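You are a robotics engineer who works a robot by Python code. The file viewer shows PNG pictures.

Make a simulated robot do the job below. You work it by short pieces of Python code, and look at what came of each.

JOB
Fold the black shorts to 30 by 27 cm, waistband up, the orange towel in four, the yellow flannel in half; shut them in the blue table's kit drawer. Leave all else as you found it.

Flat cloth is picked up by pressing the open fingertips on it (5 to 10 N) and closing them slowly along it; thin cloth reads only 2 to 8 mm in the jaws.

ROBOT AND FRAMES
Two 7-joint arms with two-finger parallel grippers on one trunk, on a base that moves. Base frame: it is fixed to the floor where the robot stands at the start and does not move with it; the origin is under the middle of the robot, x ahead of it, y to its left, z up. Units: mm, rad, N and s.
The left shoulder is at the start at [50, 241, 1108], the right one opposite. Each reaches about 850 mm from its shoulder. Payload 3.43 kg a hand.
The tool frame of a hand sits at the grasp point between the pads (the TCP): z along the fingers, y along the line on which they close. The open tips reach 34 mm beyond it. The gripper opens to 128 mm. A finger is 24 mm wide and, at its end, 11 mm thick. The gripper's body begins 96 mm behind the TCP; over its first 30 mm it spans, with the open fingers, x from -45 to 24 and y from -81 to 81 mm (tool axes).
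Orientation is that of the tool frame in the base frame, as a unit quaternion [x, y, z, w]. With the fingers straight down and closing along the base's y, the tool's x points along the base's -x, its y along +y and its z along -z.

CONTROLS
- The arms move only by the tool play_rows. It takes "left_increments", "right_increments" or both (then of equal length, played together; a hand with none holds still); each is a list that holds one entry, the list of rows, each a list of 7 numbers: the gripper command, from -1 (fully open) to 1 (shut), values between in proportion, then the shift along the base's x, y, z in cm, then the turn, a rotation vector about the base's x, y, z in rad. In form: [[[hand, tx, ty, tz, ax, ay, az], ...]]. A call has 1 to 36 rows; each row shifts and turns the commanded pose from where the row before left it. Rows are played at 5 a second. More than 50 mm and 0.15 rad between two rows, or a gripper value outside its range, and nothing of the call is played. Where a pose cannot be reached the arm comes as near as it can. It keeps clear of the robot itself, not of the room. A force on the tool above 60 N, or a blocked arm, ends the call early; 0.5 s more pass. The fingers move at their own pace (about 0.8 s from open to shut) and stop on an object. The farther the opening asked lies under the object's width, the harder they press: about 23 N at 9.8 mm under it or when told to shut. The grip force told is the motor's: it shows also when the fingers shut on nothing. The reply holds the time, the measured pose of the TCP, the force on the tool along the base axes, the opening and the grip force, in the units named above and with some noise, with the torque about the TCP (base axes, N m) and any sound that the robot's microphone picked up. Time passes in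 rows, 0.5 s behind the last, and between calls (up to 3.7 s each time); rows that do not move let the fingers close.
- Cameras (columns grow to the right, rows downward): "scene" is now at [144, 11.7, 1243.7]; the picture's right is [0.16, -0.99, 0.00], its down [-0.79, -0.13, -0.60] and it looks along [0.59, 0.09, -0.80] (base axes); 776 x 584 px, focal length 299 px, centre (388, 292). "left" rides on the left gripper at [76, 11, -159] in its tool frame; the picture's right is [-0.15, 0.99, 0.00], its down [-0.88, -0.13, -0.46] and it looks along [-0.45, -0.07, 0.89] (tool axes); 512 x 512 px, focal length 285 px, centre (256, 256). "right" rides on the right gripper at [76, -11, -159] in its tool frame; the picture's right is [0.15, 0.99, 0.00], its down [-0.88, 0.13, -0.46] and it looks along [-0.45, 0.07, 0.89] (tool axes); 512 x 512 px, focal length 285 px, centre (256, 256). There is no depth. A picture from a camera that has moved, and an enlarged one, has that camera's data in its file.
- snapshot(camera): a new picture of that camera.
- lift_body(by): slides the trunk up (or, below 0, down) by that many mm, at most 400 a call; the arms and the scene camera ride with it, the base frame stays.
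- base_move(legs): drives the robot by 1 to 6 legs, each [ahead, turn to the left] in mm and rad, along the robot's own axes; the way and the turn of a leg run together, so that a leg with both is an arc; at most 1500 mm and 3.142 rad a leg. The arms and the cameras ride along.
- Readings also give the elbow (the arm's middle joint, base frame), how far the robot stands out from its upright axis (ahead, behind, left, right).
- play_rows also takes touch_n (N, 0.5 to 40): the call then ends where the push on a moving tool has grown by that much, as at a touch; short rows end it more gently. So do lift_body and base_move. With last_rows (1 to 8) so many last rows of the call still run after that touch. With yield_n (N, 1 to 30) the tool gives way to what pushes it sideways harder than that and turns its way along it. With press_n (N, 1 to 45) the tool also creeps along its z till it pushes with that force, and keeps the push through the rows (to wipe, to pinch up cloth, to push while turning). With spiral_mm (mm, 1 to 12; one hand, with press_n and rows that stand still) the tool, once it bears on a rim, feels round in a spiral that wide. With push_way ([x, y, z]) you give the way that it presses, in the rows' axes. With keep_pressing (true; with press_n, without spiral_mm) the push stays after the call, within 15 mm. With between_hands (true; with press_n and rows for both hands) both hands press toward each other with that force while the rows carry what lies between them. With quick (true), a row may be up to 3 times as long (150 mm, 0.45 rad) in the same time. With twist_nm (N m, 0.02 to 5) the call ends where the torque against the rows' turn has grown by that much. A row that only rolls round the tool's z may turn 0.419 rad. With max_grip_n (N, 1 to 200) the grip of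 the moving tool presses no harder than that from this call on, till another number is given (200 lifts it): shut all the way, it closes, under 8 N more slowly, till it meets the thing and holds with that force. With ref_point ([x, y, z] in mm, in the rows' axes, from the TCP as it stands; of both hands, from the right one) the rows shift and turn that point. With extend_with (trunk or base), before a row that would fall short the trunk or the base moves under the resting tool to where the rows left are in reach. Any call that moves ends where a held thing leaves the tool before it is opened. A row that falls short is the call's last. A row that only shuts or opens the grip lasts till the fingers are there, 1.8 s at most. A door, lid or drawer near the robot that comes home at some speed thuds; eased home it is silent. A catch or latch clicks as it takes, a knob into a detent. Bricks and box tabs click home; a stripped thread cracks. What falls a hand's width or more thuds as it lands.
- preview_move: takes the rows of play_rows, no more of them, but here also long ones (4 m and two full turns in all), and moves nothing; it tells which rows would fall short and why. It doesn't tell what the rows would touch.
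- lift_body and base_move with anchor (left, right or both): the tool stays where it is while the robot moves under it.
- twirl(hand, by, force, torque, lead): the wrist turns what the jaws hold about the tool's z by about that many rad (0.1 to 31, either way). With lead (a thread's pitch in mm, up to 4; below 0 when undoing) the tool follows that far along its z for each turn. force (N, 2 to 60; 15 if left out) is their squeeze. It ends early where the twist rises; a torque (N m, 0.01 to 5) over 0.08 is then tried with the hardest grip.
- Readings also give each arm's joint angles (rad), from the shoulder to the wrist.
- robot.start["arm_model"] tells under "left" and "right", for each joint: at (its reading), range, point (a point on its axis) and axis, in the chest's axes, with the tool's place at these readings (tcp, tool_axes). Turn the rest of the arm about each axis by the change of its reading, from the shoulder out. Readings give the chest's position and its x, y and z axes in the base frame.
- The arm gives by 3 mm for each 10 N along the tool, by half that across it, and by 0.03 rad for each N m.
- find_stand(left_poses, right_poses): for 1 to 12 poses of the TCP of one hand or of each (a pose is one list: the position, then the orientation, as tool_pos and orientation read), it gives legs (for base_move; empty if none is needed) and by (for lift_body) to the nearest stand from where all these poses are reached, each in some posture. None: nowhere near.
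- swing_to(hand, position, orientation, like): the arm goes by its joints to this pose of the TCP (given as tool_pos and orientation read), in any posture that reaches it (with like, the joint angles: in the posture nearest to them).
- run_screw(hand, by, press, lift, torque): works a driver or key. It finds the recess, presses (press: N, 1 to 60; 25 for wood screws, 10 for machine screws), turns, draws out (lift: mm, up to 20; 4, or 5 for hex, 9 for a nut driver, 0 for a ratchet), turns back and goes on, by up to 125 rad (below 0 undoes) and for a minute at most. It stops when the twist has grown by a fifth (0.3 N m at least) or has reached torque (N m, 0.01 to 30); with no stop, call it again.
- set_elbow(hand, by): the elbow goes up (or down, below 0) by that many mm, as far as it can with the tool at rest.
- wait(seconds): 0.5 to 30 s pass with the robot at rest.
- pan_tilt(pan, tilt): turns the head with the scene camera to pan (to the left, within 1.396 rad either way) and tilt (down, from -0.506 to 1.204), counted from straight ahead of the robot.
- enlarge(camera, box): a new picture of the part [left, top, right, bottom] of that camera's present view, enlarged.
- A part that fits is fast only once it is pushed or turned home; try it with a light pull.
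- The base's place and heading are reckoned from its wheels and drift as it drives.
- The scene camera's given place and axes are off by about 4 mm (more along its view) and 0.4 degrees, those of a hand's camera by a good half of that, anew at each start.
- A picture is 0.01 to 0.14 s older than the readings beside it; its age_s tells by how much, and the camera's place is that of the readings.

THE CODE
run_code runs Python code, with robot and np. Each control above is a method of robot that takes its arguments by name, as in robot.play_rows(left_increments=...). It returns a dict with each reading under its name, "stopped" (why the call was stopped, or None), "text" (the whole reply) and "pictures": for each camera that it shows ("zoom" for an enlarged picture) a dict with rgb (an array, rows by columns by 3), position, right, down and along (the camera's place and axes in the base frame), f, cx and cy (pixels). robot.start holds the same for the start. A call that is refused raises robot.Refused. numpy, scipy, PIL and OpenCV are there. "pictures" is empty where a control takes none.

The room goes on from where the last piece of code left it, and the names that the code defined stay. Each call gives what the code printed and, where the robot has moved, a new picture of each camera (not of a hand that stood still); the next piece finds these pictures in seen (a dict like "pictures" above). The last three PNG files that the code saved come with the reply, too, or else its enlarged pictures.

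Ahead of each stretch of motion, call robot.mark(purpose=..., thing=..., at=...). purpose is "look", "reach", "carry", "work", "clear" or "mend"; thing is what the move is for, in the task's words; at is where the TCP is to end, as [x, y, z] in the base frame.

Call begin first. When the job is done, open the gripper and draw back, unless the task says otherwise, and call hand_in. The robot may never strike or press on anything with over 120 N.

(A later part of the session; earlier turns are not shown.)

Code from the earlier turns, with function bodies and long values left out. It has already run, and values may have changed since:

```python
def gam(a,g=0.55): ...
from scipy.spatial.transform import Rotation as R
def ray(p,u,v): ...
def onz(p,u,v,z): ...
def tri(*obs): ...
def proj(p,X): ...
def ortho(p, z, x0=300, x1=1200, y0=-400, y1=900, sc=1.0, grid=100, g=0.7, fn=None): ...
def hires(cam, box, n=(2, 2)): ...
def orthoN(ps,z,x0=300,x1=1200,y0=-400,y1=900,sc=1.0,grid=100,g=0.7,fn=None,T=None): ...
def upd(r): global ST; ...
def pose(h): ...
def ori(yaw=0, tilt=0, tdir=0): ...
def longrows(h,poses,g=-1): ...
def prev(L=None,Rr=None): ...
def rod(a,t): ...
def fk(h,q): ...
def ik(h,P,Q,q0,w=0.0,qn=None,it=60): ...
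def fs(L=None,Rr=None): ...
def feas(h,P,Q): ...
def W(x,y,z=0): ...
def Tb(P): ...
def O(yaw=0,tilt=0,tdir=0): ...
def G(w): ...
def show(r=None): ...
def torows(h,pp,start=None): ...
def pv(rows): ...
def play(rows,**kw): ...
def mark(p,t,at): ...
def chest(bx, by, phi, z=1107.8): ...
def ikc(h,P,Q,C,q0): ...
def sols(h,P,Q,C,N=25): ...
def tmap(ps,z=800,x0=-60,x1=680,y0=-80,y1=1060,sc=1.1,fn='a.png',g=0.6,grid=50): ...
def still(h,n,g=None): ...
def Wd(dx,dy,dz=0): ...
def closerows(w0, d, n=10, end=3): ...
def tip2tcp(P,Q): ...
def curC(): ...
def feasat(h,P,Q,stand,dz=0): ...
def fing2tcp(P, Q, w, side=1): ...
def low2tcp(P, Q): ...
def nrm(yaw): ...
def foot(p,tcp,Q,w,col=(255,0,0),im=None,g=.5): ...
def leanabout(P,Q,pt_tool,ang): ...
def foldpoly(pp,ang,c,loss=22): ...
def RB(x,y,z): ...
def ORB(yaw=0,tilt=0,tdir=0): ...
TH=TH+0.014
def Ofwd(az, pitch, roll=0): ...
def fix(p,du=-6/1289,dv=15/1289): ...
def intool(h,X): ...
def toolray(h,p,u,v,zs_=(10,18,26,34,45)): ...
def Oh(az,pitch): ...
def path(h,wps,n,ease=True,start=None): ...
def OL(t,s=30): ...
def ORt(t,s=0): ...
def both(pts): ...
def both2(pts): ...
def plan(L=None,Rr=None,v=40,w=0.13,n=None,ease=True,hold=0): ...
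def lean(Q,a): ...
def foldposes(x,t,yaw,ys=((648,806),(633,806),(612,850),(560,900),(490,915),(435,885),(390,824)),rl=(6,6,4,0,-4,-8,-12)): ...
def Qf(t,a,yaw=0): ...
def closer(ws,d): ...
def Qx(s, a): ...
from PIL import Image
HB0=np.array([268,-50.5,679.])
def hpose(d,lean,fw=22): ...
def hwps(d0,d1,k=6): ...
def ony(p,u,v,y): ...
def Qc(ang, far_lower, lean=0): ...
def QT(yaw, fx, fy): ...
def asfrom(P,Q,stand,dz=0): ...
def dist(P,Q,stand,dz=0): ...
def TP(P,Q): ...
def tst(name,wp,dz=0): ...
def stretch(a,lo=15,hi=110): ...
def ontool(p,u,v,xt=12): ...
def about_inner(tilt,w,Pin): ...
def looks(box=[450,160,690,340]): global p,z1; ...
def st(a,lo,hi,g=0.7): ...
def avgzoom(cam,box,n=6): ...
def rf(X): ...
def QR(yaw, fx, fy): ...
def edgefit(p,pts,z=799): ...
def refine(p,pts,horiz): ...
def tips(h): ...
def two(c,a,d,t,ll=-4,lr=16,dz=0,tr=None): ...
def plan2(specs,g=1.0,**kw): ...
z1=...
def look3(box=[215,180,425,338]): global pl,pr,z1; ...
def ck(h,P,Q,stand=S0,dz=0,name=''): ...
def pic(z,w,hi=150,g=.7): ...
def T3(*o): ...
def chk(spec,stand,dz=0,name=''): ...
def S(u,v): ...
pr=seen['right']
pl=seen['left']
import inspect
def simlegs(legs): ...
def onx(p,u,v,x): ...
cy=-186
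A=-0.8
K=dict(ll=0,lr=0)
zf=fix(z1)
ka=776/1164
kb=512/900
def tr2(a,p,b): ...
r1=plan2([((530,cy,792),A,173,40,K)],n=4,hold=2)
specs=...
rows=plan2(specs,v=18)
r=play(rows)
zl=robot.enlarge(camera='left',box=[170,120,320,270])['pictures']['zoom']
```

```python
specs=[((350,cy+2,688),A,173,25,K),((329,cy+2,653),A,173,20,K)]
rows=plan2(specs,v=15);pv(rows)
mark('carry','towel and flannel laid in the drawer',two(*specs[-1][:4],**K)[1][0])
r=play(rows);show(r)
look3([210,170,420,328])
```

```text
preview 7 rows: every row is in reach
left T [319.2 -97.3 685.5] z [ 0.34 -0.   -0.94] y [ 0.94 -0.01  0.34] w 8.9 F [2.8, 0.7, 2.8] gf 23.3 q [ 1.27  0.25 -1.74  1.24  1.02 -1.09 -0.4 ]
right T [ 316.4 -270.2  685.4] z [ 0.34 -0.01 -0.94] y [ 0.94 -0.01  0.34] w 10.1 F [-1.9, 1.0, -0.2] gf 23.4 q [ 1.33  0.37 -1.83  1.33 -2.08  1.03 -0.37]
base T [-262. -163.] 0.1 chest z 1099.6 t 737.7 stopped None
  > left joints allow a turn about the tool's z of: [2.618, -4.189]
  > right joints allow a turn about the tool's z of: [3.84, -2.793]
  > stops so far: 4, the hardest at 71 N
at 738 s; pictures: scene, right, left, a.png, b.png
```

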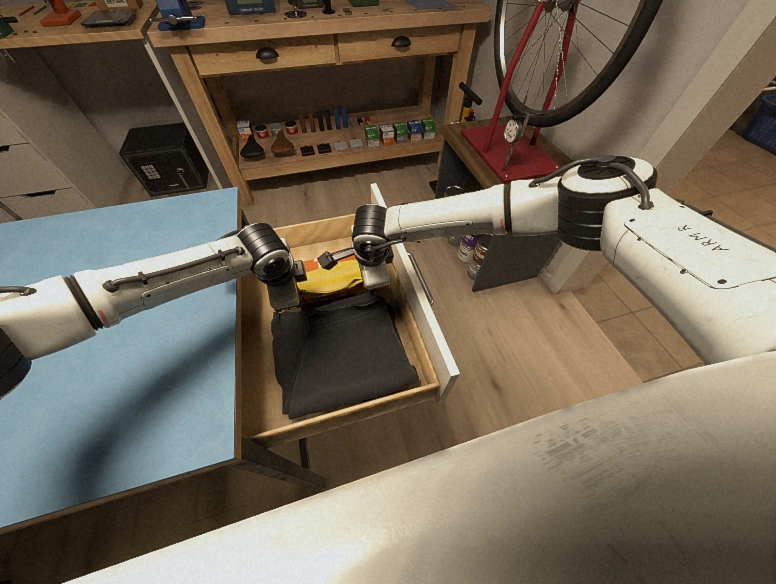

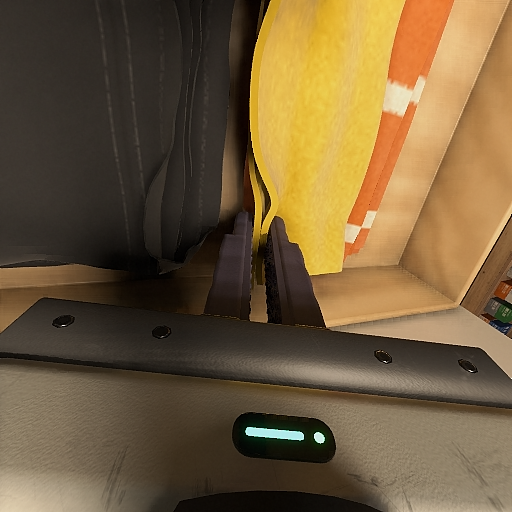

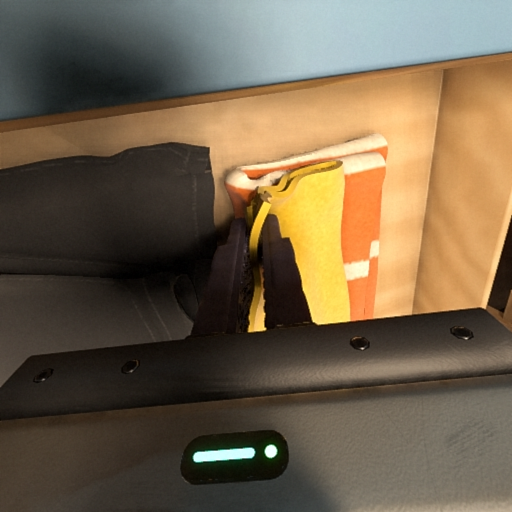

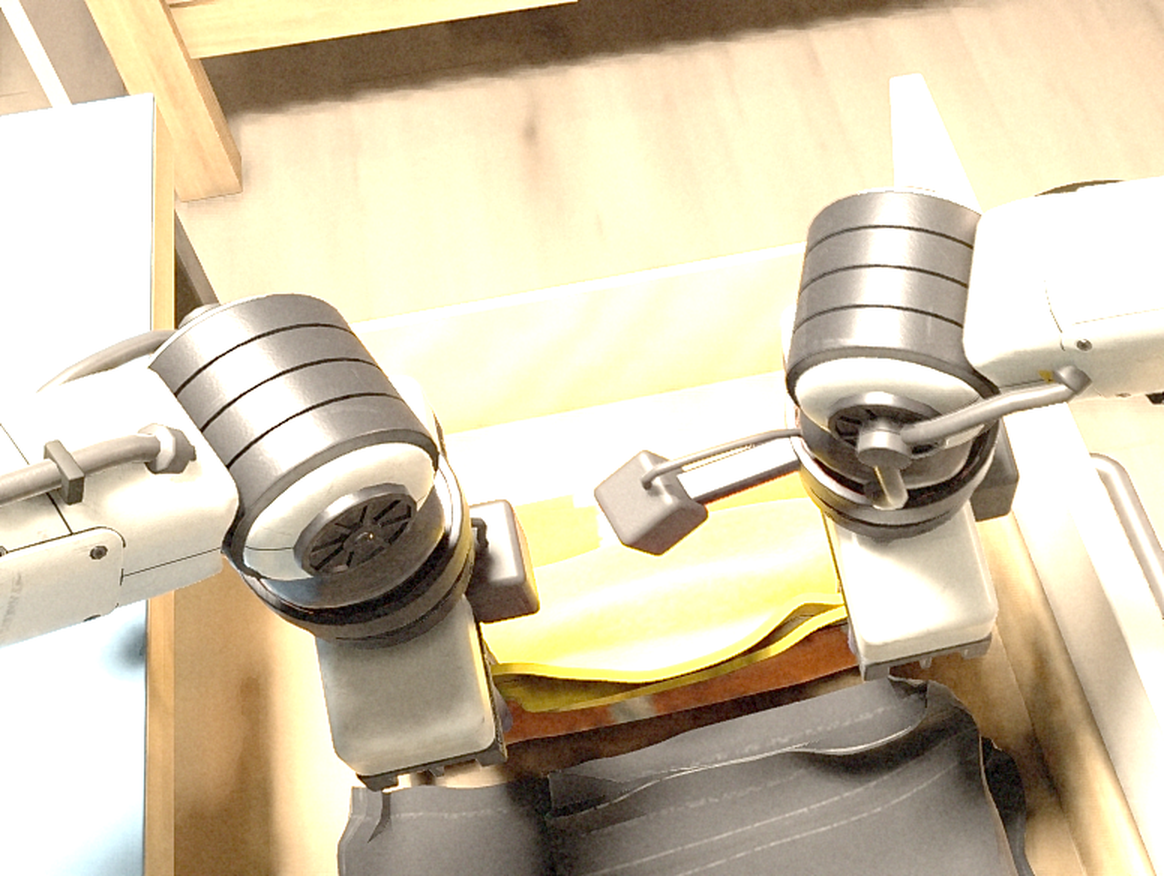

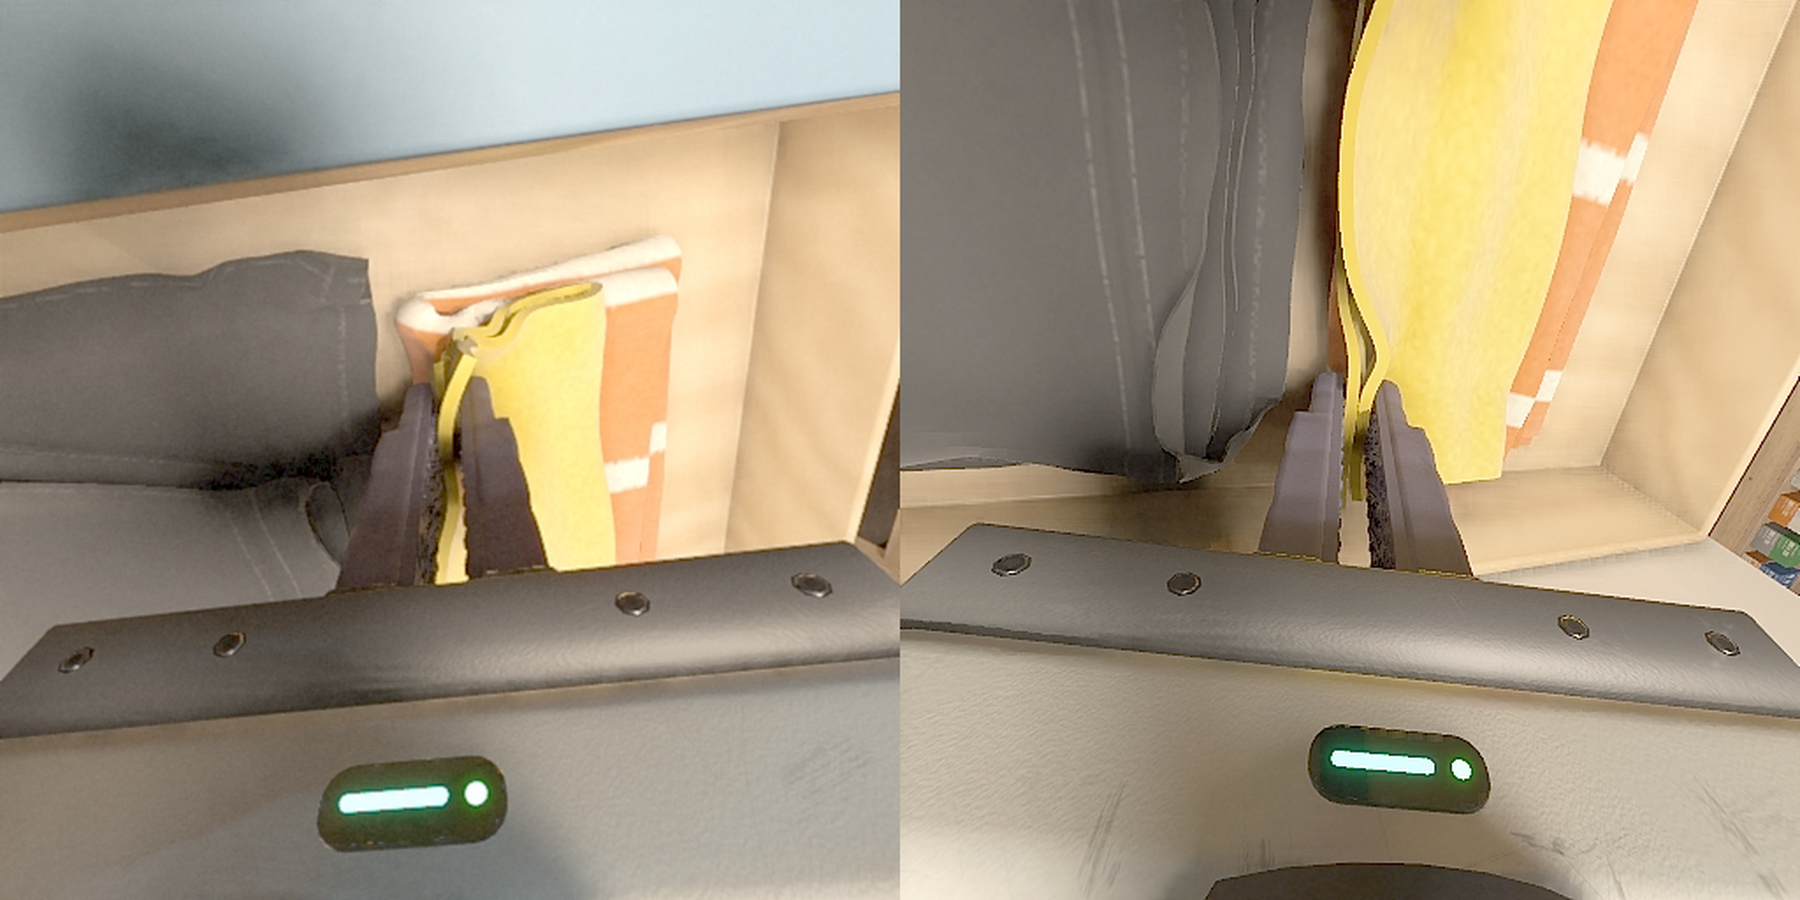

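```python
show()
g=G(34);print(g)
mark('clear','towel and flannel',two((300,cy+2,880),A,200,10,**K)[1][0])
rows=plan2([((332,cy+2,655),A,173,20,K)],g=g,n=2,hold=2)
for h in rows:
    for x in rows[h]: x[0]=g
r=play(rows)
specs=[((322,cy+2,685),A,173,20,K),((308,cy+2,740),A,173,18,K),((300,cy+2,880),A,200,10,K)]
rows=plan2(specs,g=g,v=32);pv(rows)
r=play(rows);show(r)
look3([230,190,450,356])
```

```text
left T [319.2 -97.3 685.5] z [ 0.34 -0.   -0.94] y [ 0.94 -0.01  0.34] w 8.9 F [2.8, 0.7, 2.8] gf 23.3 q [ 1.27  0.25 -1.74  1.24  1.02 -1.09 -0.4 ]
right T [ 316.4 -270.2  685.4] z [ 0.34 -0.01 -0.94] y [ 0.94 -0.01  0.34] w 10.1 F [-1.9, 1.0, -0.2] gf 23.4 q [ 1.33  0.37 -1.83  1.33 -2.08  1.03 -0.37]
base T [-262. -163.] 0.1 chest z 1099.6 t 737.7 stopped None
0.46875
preview 10 rows: every row is in reach
left T [295.4 -83.5 914.9] z [ 0.17 -0.01 -0.99] y [ 0.99 -0.01  0.17] w 33.8 F [1.9, 1.0, 2.3] gf 0.1 q [ 1.64  0.35 -1.52  1.38  1.48 -1.56 -0.55]
right T [ 293.5 -283.4  914.2] z [ 0.17 -0.   -0.99] y [ 0.99 -0.01  0.17] w 34.3 F [0.4, -2.3, -0.4] gf 0.1 q [ 1.7   0.46 -1.62  1.46 -1.6   1.5  -0.56]
base T [-262. -163.] 0.1 chest z 1100.1 t 741.3 stopped None
  > left joints allow a turn about the tool's z of: [2.443, -3.491]
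  > right joints allow a turn about the tool's z of: [3.491, -2.443]
  > stops so far: 4, the hardest at 71 N
at 741 s; pictures: scene, right, left, a.png, b.png
```

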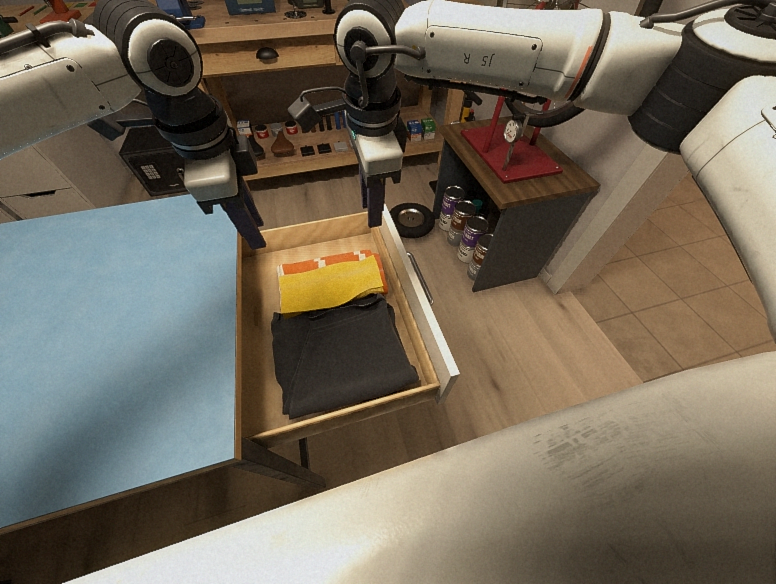

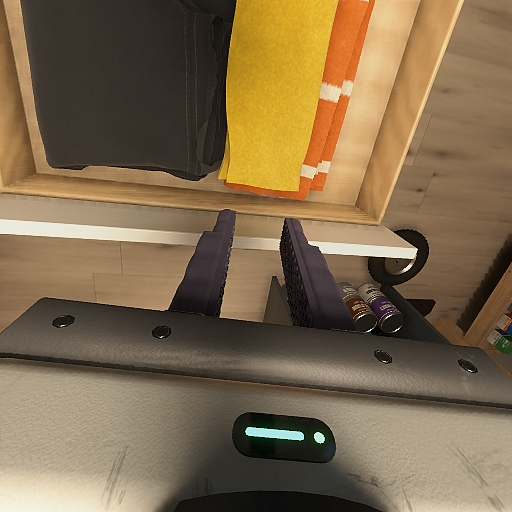

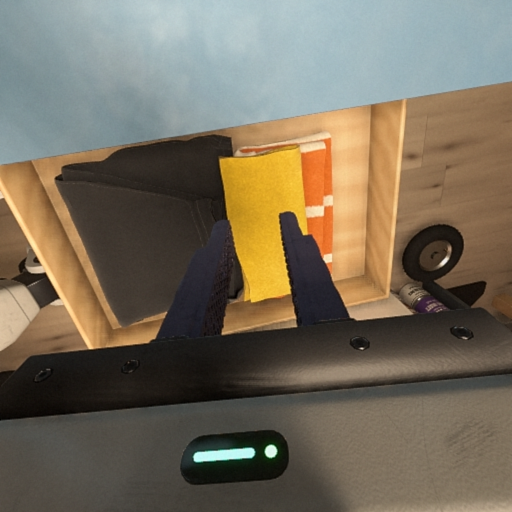

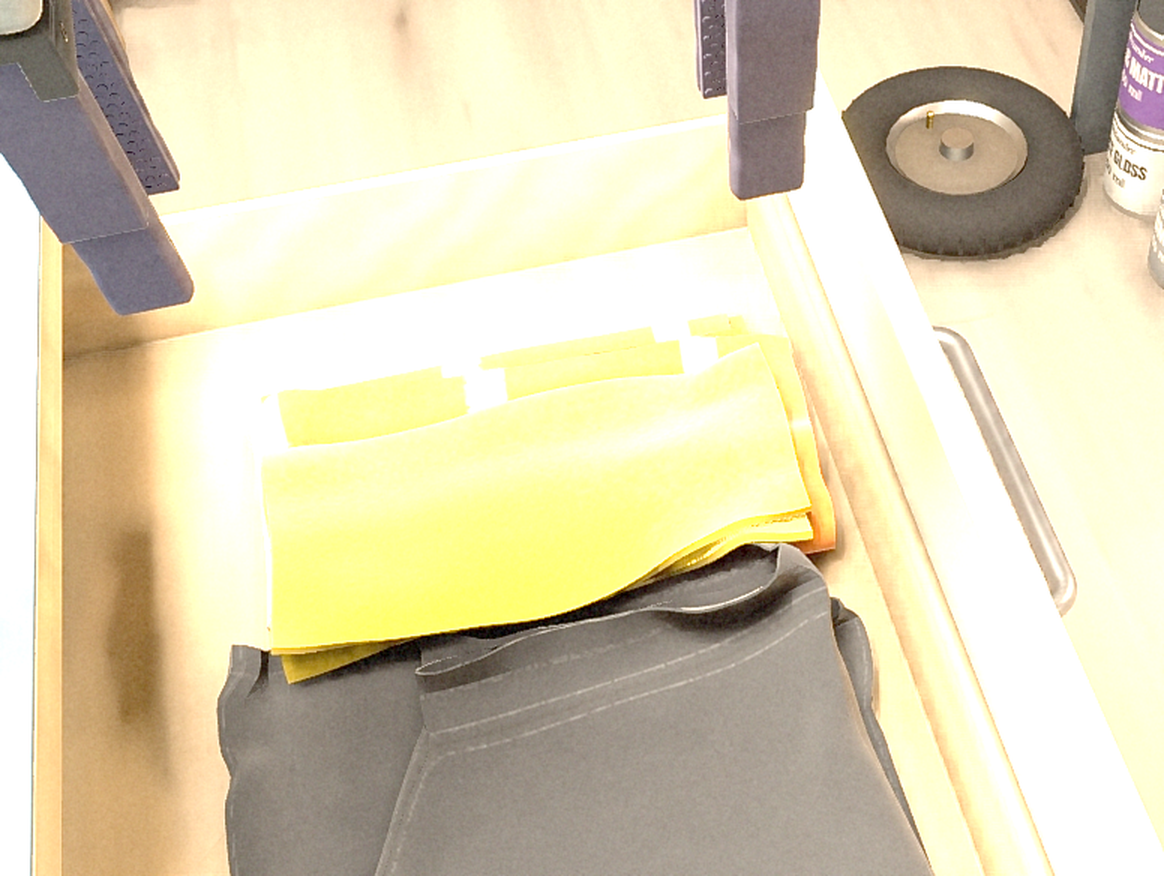

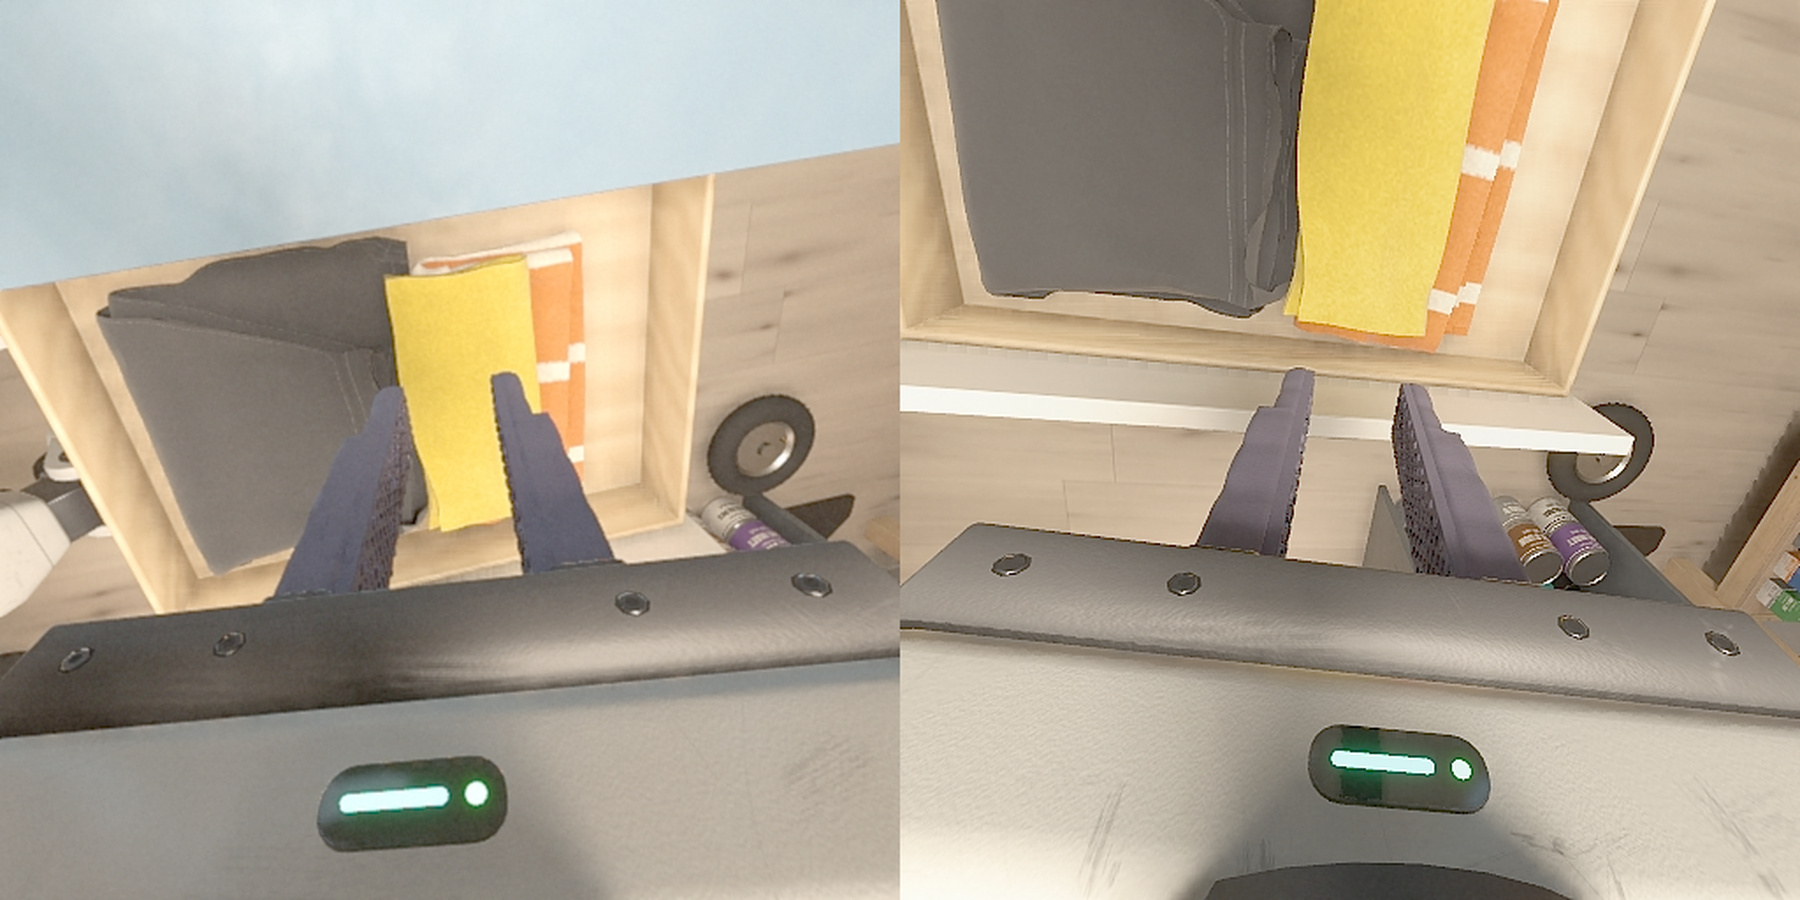

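```python
zs=avgzoom('scene',[262,235,402,340],3)
Image.fromarray(np.clip(zs['rgb'],0,255).astype(np.uint8)).resize((1552,1168),Image.LANCZOS).save('a.png')
zl=avgzoom('left',[180,115,380,315],3);zr=avgzoom('right',[180,0,400,220],3)
Image.fromarray(gam(np.clip(zl['rgb'],0,255).astype(np.uint8),.8)).resize((1000,1000),Image.LANCZOS).save('b.png')
Image.fromarray(gam(np.clip(zr['rgb'],0,255).astype(np.uint8),.8)).resize((1000,1000),Image.LANCZOS).save('c.png')
print(zs['rgb'].shape,zl['rgb'].shape,zr['rgb'].shape)
```

```text
(584, 776, 3) (512, 512, 3) (512, 512, 3)
at 741 s; pictures: a.png, b.png, c.png
```

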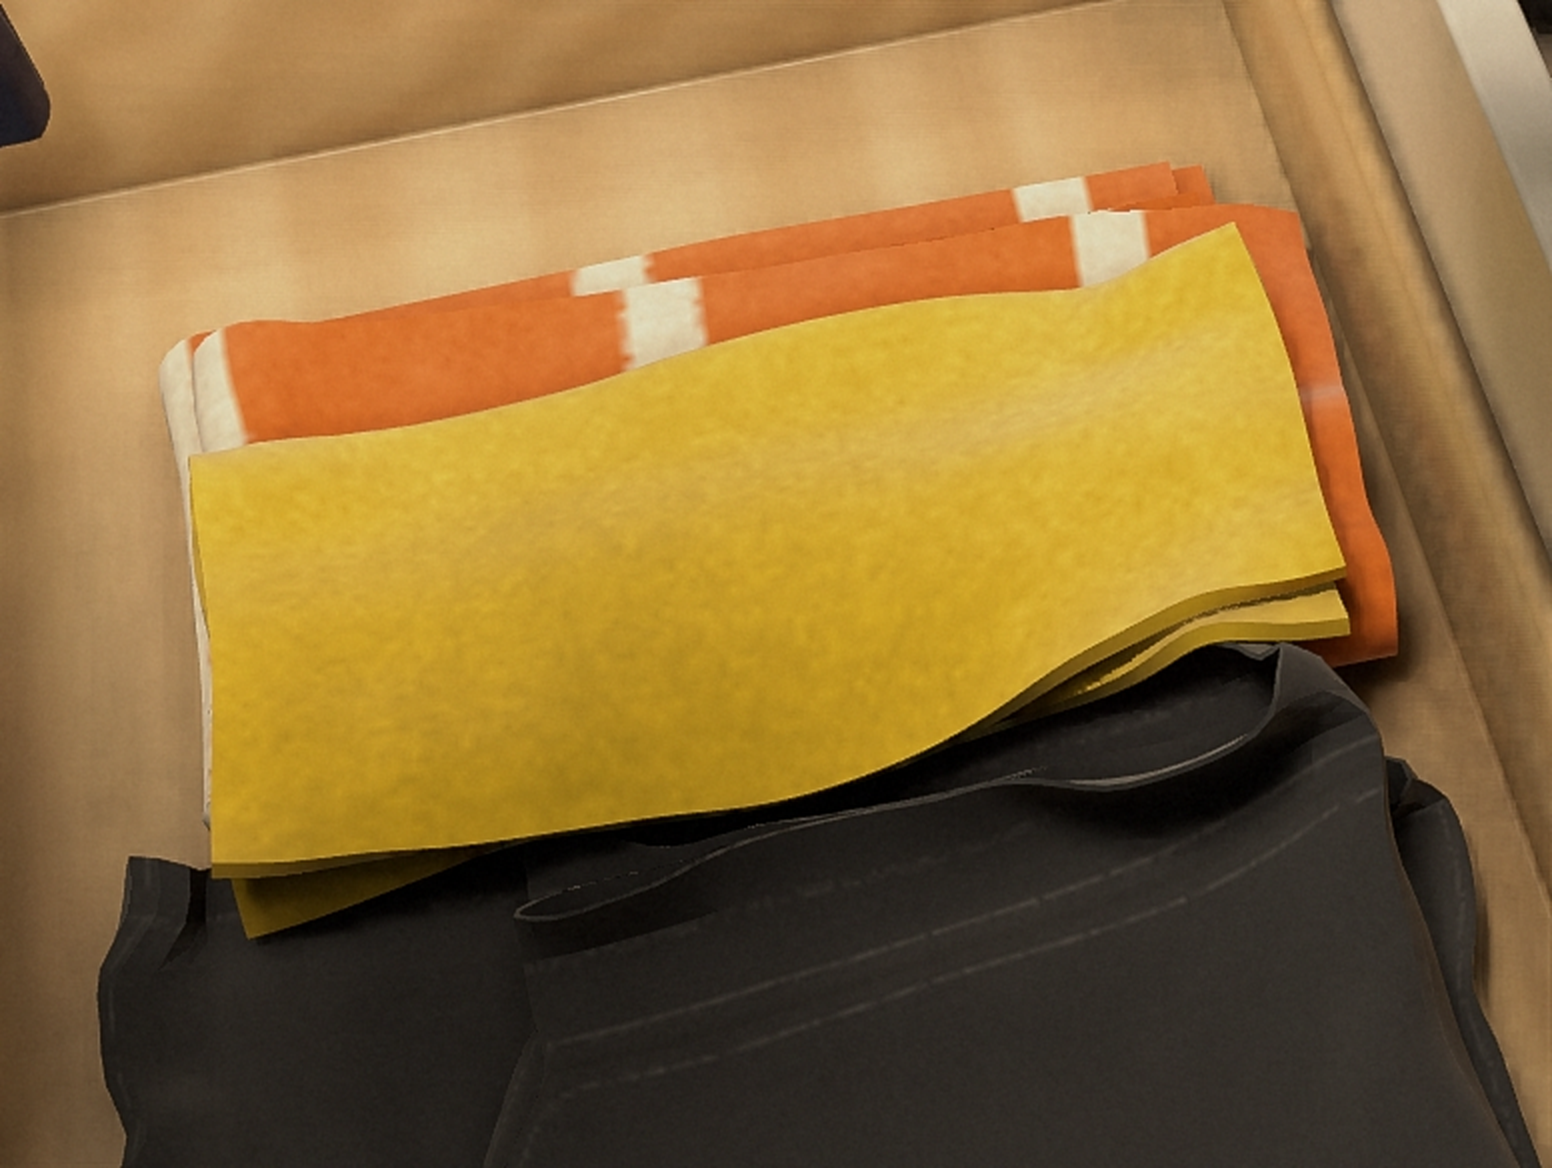

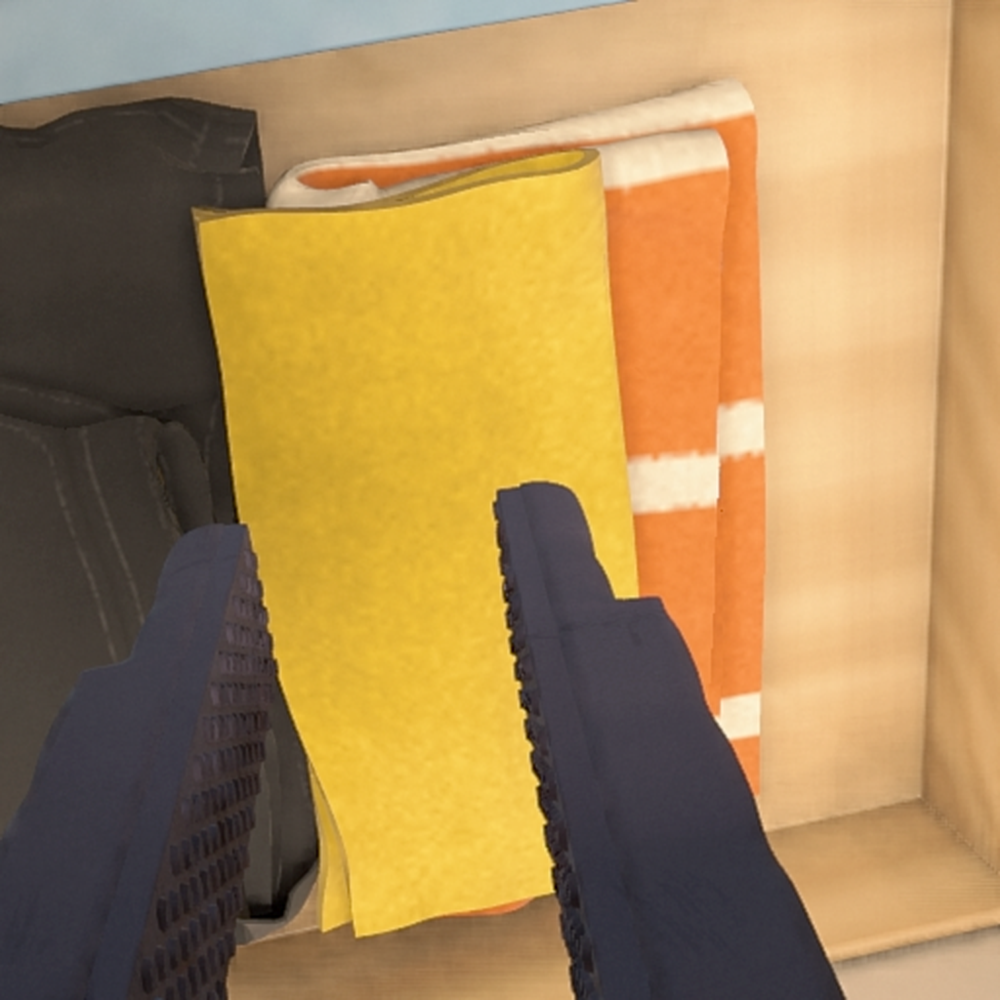

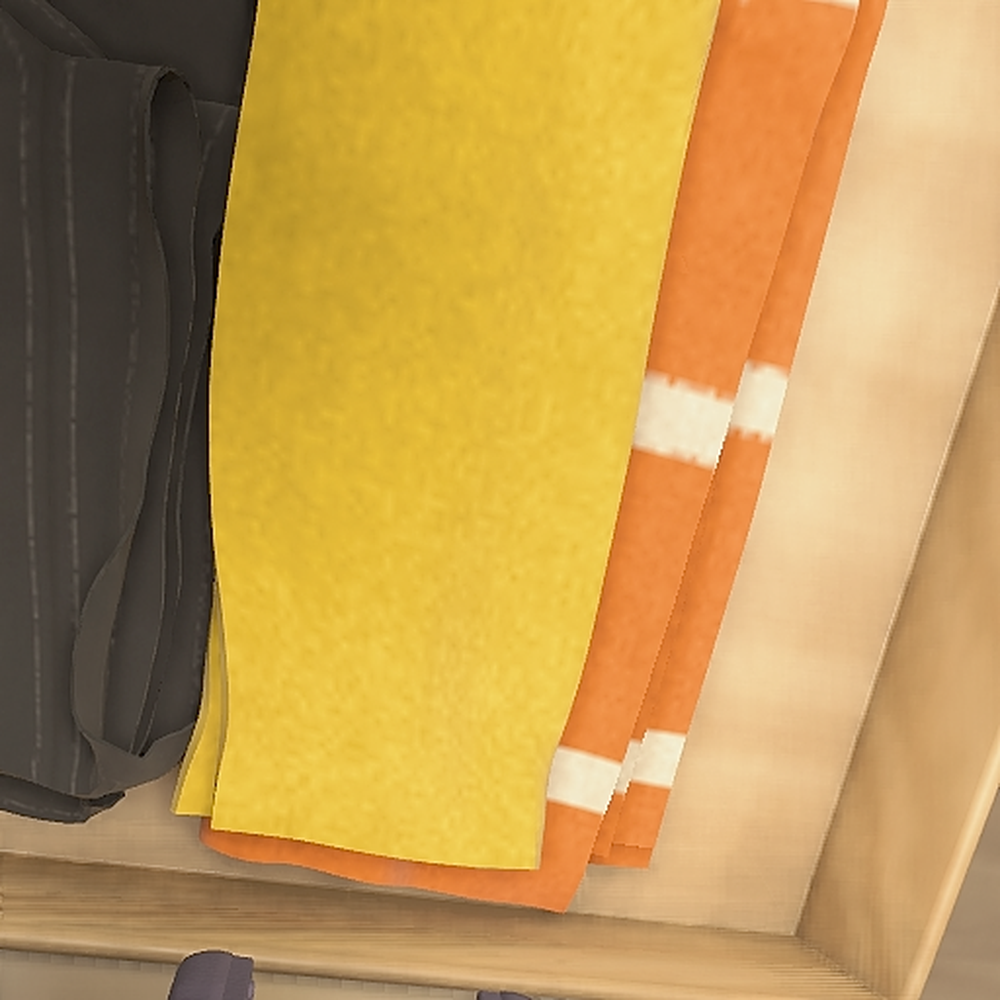

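```python
zsf=fix(zs);kk=512/1000
def t3(s=None,l=None,r=None):
    ob=[]
    if s: ob.append((zsf,s[0]/2,s[1]/2))
    if l: ob.append((zl,l[0]*kk,l[1]*kk))
    if r: ob.append((zr,r[0]*kk,r[1]*kk))
    P,e=tri(*ob);return Tb(P).round(),e
C_={}
for nm,a in dict(fl_far_left=dict(s=(191,457),l=(598,167)),fl_near_left_top=dict(s=(212,863),l=(199,223)),fl_near_left_bot=dict(s=(249,937),l=(192,208)),
   fl_near_right_top=dict(s=(1344,568),l=(357,937),r=(212,829)),fl_near_right_bot=dict(s=(1350,620),l=(322,932),r=(176,813)),fl_far_right=dict(s=(1234,223),r=(537,869)),
   tw_top_far_right=dict(s=(1298,213),r=(567,911)),tw_bot_far_right=dict(s=(1205,168),r=(648,868)),tw_near_right=dict(s=(1396,655),r=(201,835)),
   tw_top_far_left=dict(s=(222,330),l=(728,165)),tw_bot_far_left=dict(s=(187,338),l=(755,113)),sh_corner=dict(s=(130,857),l=(256,110)),sh_waist=dict(s=(515,912),l=(160,420),r=(165,68))).items():
    C_[nm]=t3(**a);print(nm,*C_[nm])
print(Tb(onz(zl,268*kk,200*kk,630)).round())
```

```text
fl_far_left [406. -67. 660.] [np.float64(0.5), np.float64(0.5)]
fl_near_left_top [292. -61. 664.] [np.float64(1.4), np.float64(1.4)]
fl_near_left_bot [291. -61. 636.] [np.float64(1.5), np.float64(1.5)]
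fl_near_right_top [ 295. -303.  667.] [np.float64(0.1), np.float64(1.2), np.float64(1.2)]
fl_near_right_bot [ 284. -300.  664.] [np.float64(0.5), np.float64(1.5), np.float64(1.3)]
fl_far_right [ 405. -308.  660.] [np.float64(0.7), np.float64(0.7)]
tw_top_far_right [ 431. -330.  631.] [np.float64(1.2), np.float64(1.2)]
tw_bot_far_right [ 463. -314.  620.] [np.float64(1.3), np.float64(1.3)]
tw_near_right [ 296. -315.  628.] [np.float64(0.1), np.float64(0.1)]
tw_top_far_left [447. -75. 653.] [np.float64(1.5), np.float64(1.5)]
tw_bot_far_left [463. -64. 638.] [np.float64(1.3), np.float64(1.3)]
sh_corner [315. -39. 640.] [np.float64(2.6), np.float64(2.6)]
sh_waist [ 269. -117.  652.] [np.float64(2.1), np.float64(2.9), np.float64(1.6)]
[313. -62. 630.]
at 741 s; pictures: none, as the robot has not moved
```

```python
zr2=avgzoom('right',[275,135,365,225],4);zs2=avgzoom('scene',[340,240,400,285],4)
Image.fromarray(np.clip(zr2['rgb'],0,255).astype(np.uint8)).resize((1000,1000),Image.LANCZOS).save('a.png')
Image.fromarray(np.clip(zs2['rgb'],0,255).astype(np.uint8)).resize((1164,876),Image.LANCZOS).save('b.png')
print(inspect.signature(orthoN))
tmap([zr],z=640,x0=260,x1=550,y0=-350,y1=-40,sc=3,fn='c.png',g=0.9,grid=25)
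```

```text
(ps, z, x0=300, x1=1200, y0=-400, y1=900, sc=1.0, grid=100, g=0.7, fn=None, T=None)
at 741 s; pictures: a.png, b.png, c.png
```

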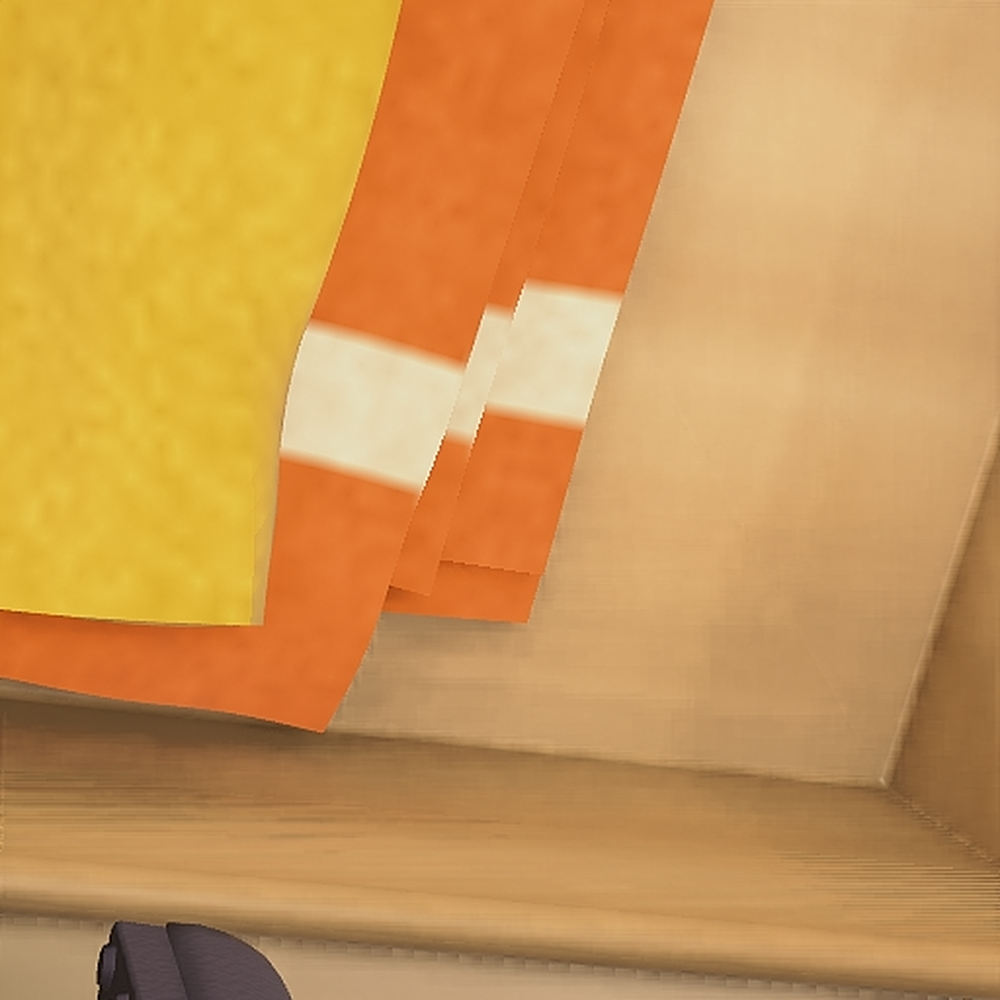

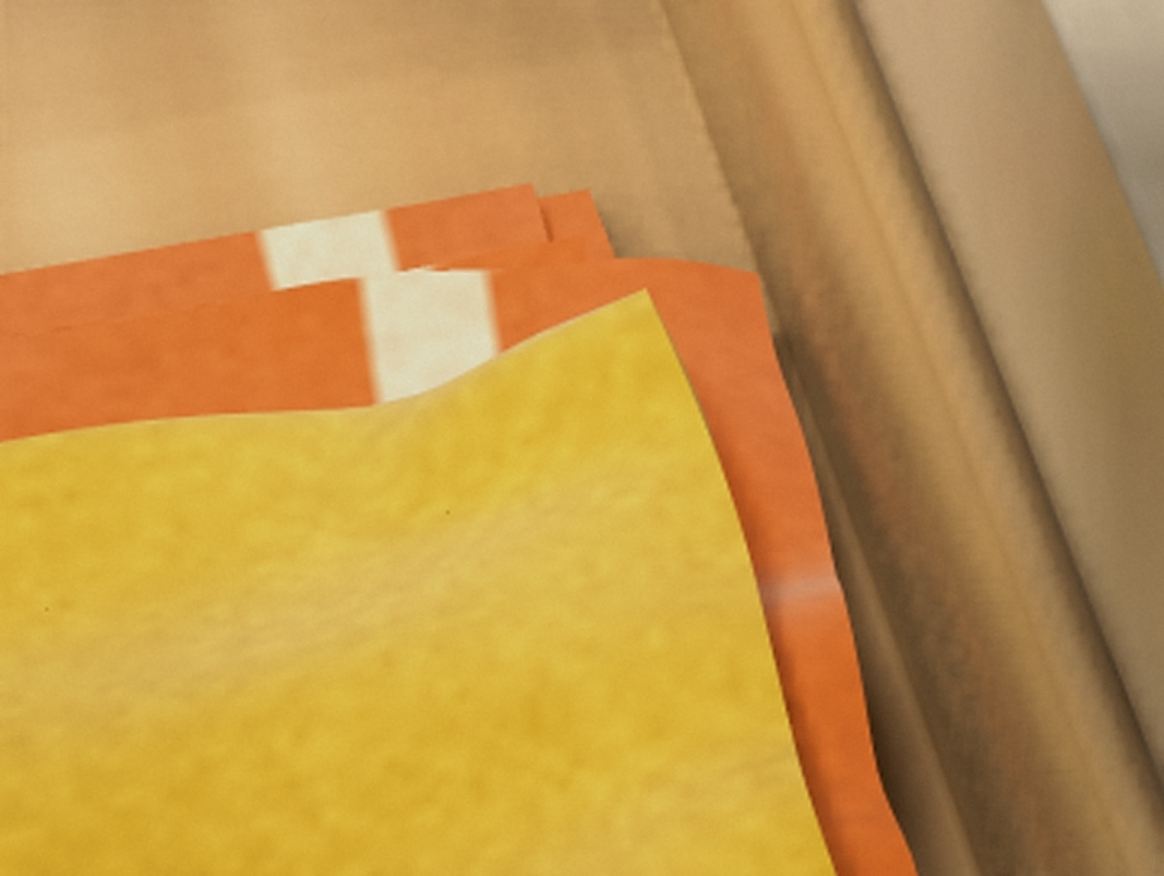

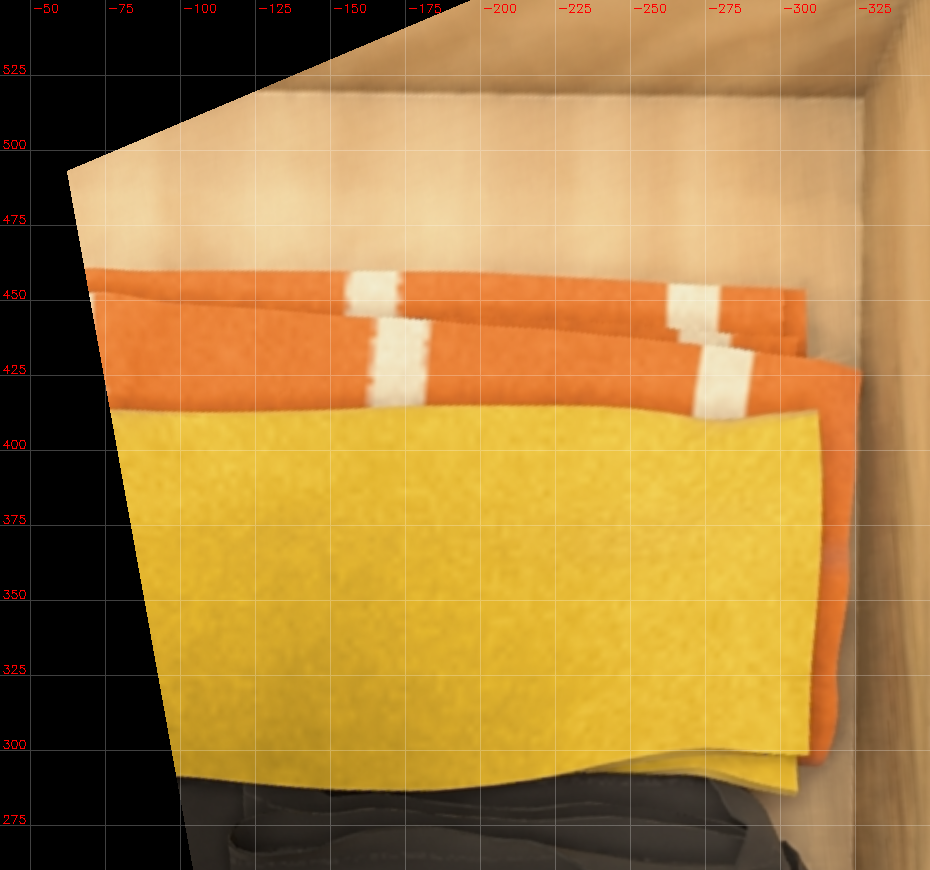

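```python
zs2f=fix(zs2)
def t4(s,r):
    P,e=tri((zs2f,s[0]*ka,s[1]*ka),(zr2,r[0]*kk,r[1]*kk));return Tb(P).round(1),e
for nm,(s,r) in dict(L1=((758,273),(325,732)),L2=((583,237),(430,594)),L3=((531,183),(541,573)),L4=((589,189),(528,622)),
    L1s_l=((360,279),(464,366)),L1s_r=((490,270),(421,492)),L3s_l=((257,231),(622,295)),L3s_r=((386,210),(583,428)),fl=((647,289),(252,622))).items():
    print(nm,*t4(s,r))
print(t3(s=(623,292),l=(718,455),r=(733,402)),t3(s=(698,278),l=(718,500),r=(718,467)),t3(s=(573,271),l=(762,400),r=(788,367)))
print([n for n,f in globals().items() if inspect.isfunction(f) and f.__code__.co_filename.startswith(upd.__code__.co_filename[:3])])
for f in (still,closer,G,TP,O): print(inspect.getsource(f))
```

```text
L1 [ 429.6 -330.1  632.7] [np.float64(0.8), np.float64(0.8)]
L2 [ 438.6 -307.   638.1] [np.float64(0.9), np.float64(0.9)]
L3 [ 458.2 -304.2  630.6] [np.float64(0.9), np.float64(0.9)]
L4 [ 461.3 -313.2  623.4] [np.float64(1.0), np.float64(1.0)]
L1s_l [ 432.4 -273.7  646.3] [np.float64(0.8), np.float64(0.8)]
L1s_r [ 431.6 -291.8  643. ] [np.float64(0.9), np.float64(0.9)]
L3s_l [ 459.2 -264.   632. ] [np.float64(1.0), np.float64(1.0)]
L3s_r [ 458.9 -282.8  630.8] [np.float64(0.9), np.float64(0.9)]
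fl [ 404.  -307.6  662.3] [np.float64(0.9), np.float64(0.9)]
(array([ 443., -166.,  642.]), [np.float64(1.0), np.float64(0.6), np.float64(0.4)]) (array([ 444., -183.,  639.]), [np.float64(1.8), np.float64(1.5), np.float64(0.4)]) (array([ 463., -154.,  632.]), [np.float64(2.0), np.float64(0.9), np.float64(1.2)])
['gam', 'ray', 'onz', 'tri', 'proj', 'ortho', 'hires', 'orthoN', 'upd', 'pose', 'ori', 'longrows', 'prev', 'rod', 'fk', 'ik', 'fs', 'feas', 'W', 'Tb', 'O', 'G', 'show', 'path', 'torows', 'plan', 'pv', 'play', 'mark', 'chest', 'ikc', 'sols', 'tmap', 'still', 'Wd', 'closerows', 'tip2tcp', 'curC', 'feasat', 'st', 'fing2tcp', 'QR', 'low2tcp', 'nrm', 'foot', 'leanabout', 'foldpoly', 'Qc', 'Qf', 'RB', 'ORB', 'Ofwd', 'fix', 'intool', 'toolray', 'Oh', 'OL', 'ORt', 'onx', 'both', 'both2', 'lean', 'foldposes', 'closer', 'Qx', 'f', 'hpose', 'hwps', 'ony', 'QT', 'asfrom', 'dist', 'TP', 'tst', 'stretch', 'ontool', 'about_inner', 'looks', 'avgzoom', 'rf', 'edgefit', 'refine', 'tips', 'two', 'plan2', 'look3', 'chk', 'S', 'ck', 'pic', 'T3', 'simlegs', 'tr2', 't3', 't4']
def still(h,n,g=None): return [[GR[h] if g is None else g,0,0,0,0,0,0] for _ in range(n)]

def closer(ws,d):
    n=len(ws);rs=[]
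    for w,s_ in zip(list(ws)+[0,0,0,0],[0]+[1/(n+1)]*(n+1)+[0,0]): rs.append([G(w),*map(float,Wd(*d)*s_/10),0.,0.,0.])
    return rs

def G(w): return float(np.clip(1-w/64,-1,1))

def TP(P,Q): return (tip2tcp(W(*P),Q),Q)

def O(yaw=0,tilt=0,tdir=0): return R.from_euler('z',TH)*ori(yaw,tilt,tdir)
at 741 s; pictures: none, as the robot has not moved
```

```python
import linecache,re
fn=t4.__code__.co_filename;print(fn,upd.__code__.co_filename)
pre=re.match(r'\D*',fn).group(0)
mine=[k_ for k_ in linecache.cache if k_.startswith(pre)]
print(len(mine))
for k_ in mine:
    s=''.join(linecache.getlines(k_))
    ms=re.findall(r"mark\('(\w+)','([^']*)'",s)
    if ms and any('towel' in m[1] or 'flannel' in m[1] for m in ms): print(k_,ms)
```

```text
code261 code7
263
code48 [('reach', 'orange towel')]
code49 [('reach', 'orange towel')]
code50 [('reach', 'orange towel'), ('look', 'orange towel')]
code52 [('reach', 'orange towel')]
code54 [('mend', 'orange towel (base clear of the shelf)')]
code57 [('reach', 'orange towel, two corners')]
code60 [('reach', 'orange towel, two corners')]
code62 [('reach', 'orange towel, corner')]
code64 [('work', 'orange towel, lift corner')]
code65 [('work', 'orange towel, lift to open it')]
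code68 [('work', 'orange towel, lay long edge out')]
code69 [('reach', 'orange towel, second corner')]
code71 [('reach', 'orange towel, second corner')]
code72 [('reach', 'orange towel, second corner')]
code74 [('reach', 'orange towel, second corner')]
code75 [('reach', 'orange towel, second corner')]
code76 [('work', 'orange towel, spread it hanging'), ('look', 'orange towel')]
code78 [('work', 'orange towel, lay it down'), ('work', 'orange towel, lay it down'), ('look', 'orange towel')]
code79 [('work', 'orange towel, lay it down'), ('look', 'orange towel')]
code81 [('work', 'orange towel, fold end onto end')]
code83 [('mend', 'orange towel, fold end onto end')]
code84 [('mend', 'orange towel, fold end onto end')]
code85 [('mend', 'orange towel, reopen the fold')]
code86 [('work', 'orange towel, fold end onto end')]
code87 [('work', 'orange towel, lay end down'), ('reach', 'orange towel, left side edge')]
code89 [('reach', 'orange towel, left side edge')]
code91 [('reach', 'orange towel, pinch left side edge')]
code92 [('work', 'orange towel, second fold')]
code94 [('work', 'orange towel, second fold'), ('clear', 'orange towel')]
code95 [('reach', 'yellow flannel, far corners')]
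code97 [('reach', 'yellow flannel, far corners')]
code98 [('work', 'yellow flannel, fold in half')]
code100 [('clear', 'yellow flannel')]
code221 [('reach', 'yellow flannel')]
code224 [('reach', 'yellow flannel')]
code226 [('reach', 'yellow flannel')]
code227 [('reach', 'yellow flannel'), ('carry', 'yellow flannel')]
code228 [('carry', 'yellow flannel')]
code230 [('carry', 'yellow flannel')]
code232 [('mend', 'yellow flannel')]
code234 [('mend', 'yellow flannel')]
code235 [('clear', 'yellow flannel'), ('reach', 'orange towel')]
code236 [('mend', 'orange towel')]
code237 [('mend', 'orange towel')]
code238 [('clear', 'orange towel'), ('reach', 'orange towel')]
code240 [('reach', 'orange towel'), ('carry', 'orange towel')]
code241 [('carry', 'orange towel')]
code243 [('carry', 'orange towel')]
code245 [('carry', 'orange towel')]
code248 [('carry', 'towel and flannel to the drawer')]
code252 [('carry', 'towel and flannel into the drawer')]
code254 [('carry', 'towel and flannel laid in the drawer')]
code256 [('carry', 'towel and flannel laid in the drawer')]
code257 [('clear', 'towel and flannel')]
at 741 s; pictures: none, as the robot has not moved
```

```python
print(HB0)
for fx in (0,6):
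    Q=QT(-180,fx,-3)
    print(fx,Q.apply([0,0,1]).round(2),prev(Rr=[TP((422,-245,665),Q),TP((422,-245,632),Q),TP((450,-226,642),Q)])['text'][:400])
for d in (330,200,100,0):
    P,Q=hpose(d,-27+23*min(1,max(0,(d-20))/280));qt=R.from_euler('z',-TH)*Q
    print(d,Tb(P).round(),qt.apply([0,0,1]).round(2),qt.apply([0,1,0]).round(2),qt.apply([1,0,0]).round(2))
```

```text
[268.  -50.5 679. ]
0 [ 0.01 -0.05 -1.  ] right hand would fall short: row 1, 2, 3 (row 1: the arm is stretched; short by 77.0 mm and 0.454 rad; no clear posture reaches the last pose from here; it does with the base 200.0 mm ahead and 0.0 to the left; with extend_with the robot looks for a place from which the rows are in reach)
6 [ 0.11 -0.04 -0.99] right hand would fall short: row 1, 2, 3 (row 1: the arm is stretched; short by 49.0 mm and 0.297 rad; no clear posture reaches the last pose from here; it does with the base 100.0 mm ahead and 0.0 to the left and the trunk moved by -150.0; with extend_with the robot looks for a place from which the rows are in reach)
330 [ 261. -382.  697.] [ 0.37  0.06 -0.92] [ 0.   -1.   -0.07] [ 0.93 -0.03  0.37]
200 [ 261. -254.  697.] [ 0.37  0.2  -0.91] [ 0.   -0.98 -0.21] [ 0.93 -0.08  0.37]
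100 [ 261. -157.  696.] [ 0.37  0.32 -0.87] [ 0.   -0.94 -0.35] [ 0.93 -0.13  0.35]
0 [261. -59. 696.] [ 0.37  0.42 -0.83] [ 0.   -0.89 -0.45] [ 0.93 -0.17  0.33]
at 741 s; pictures: scene
```

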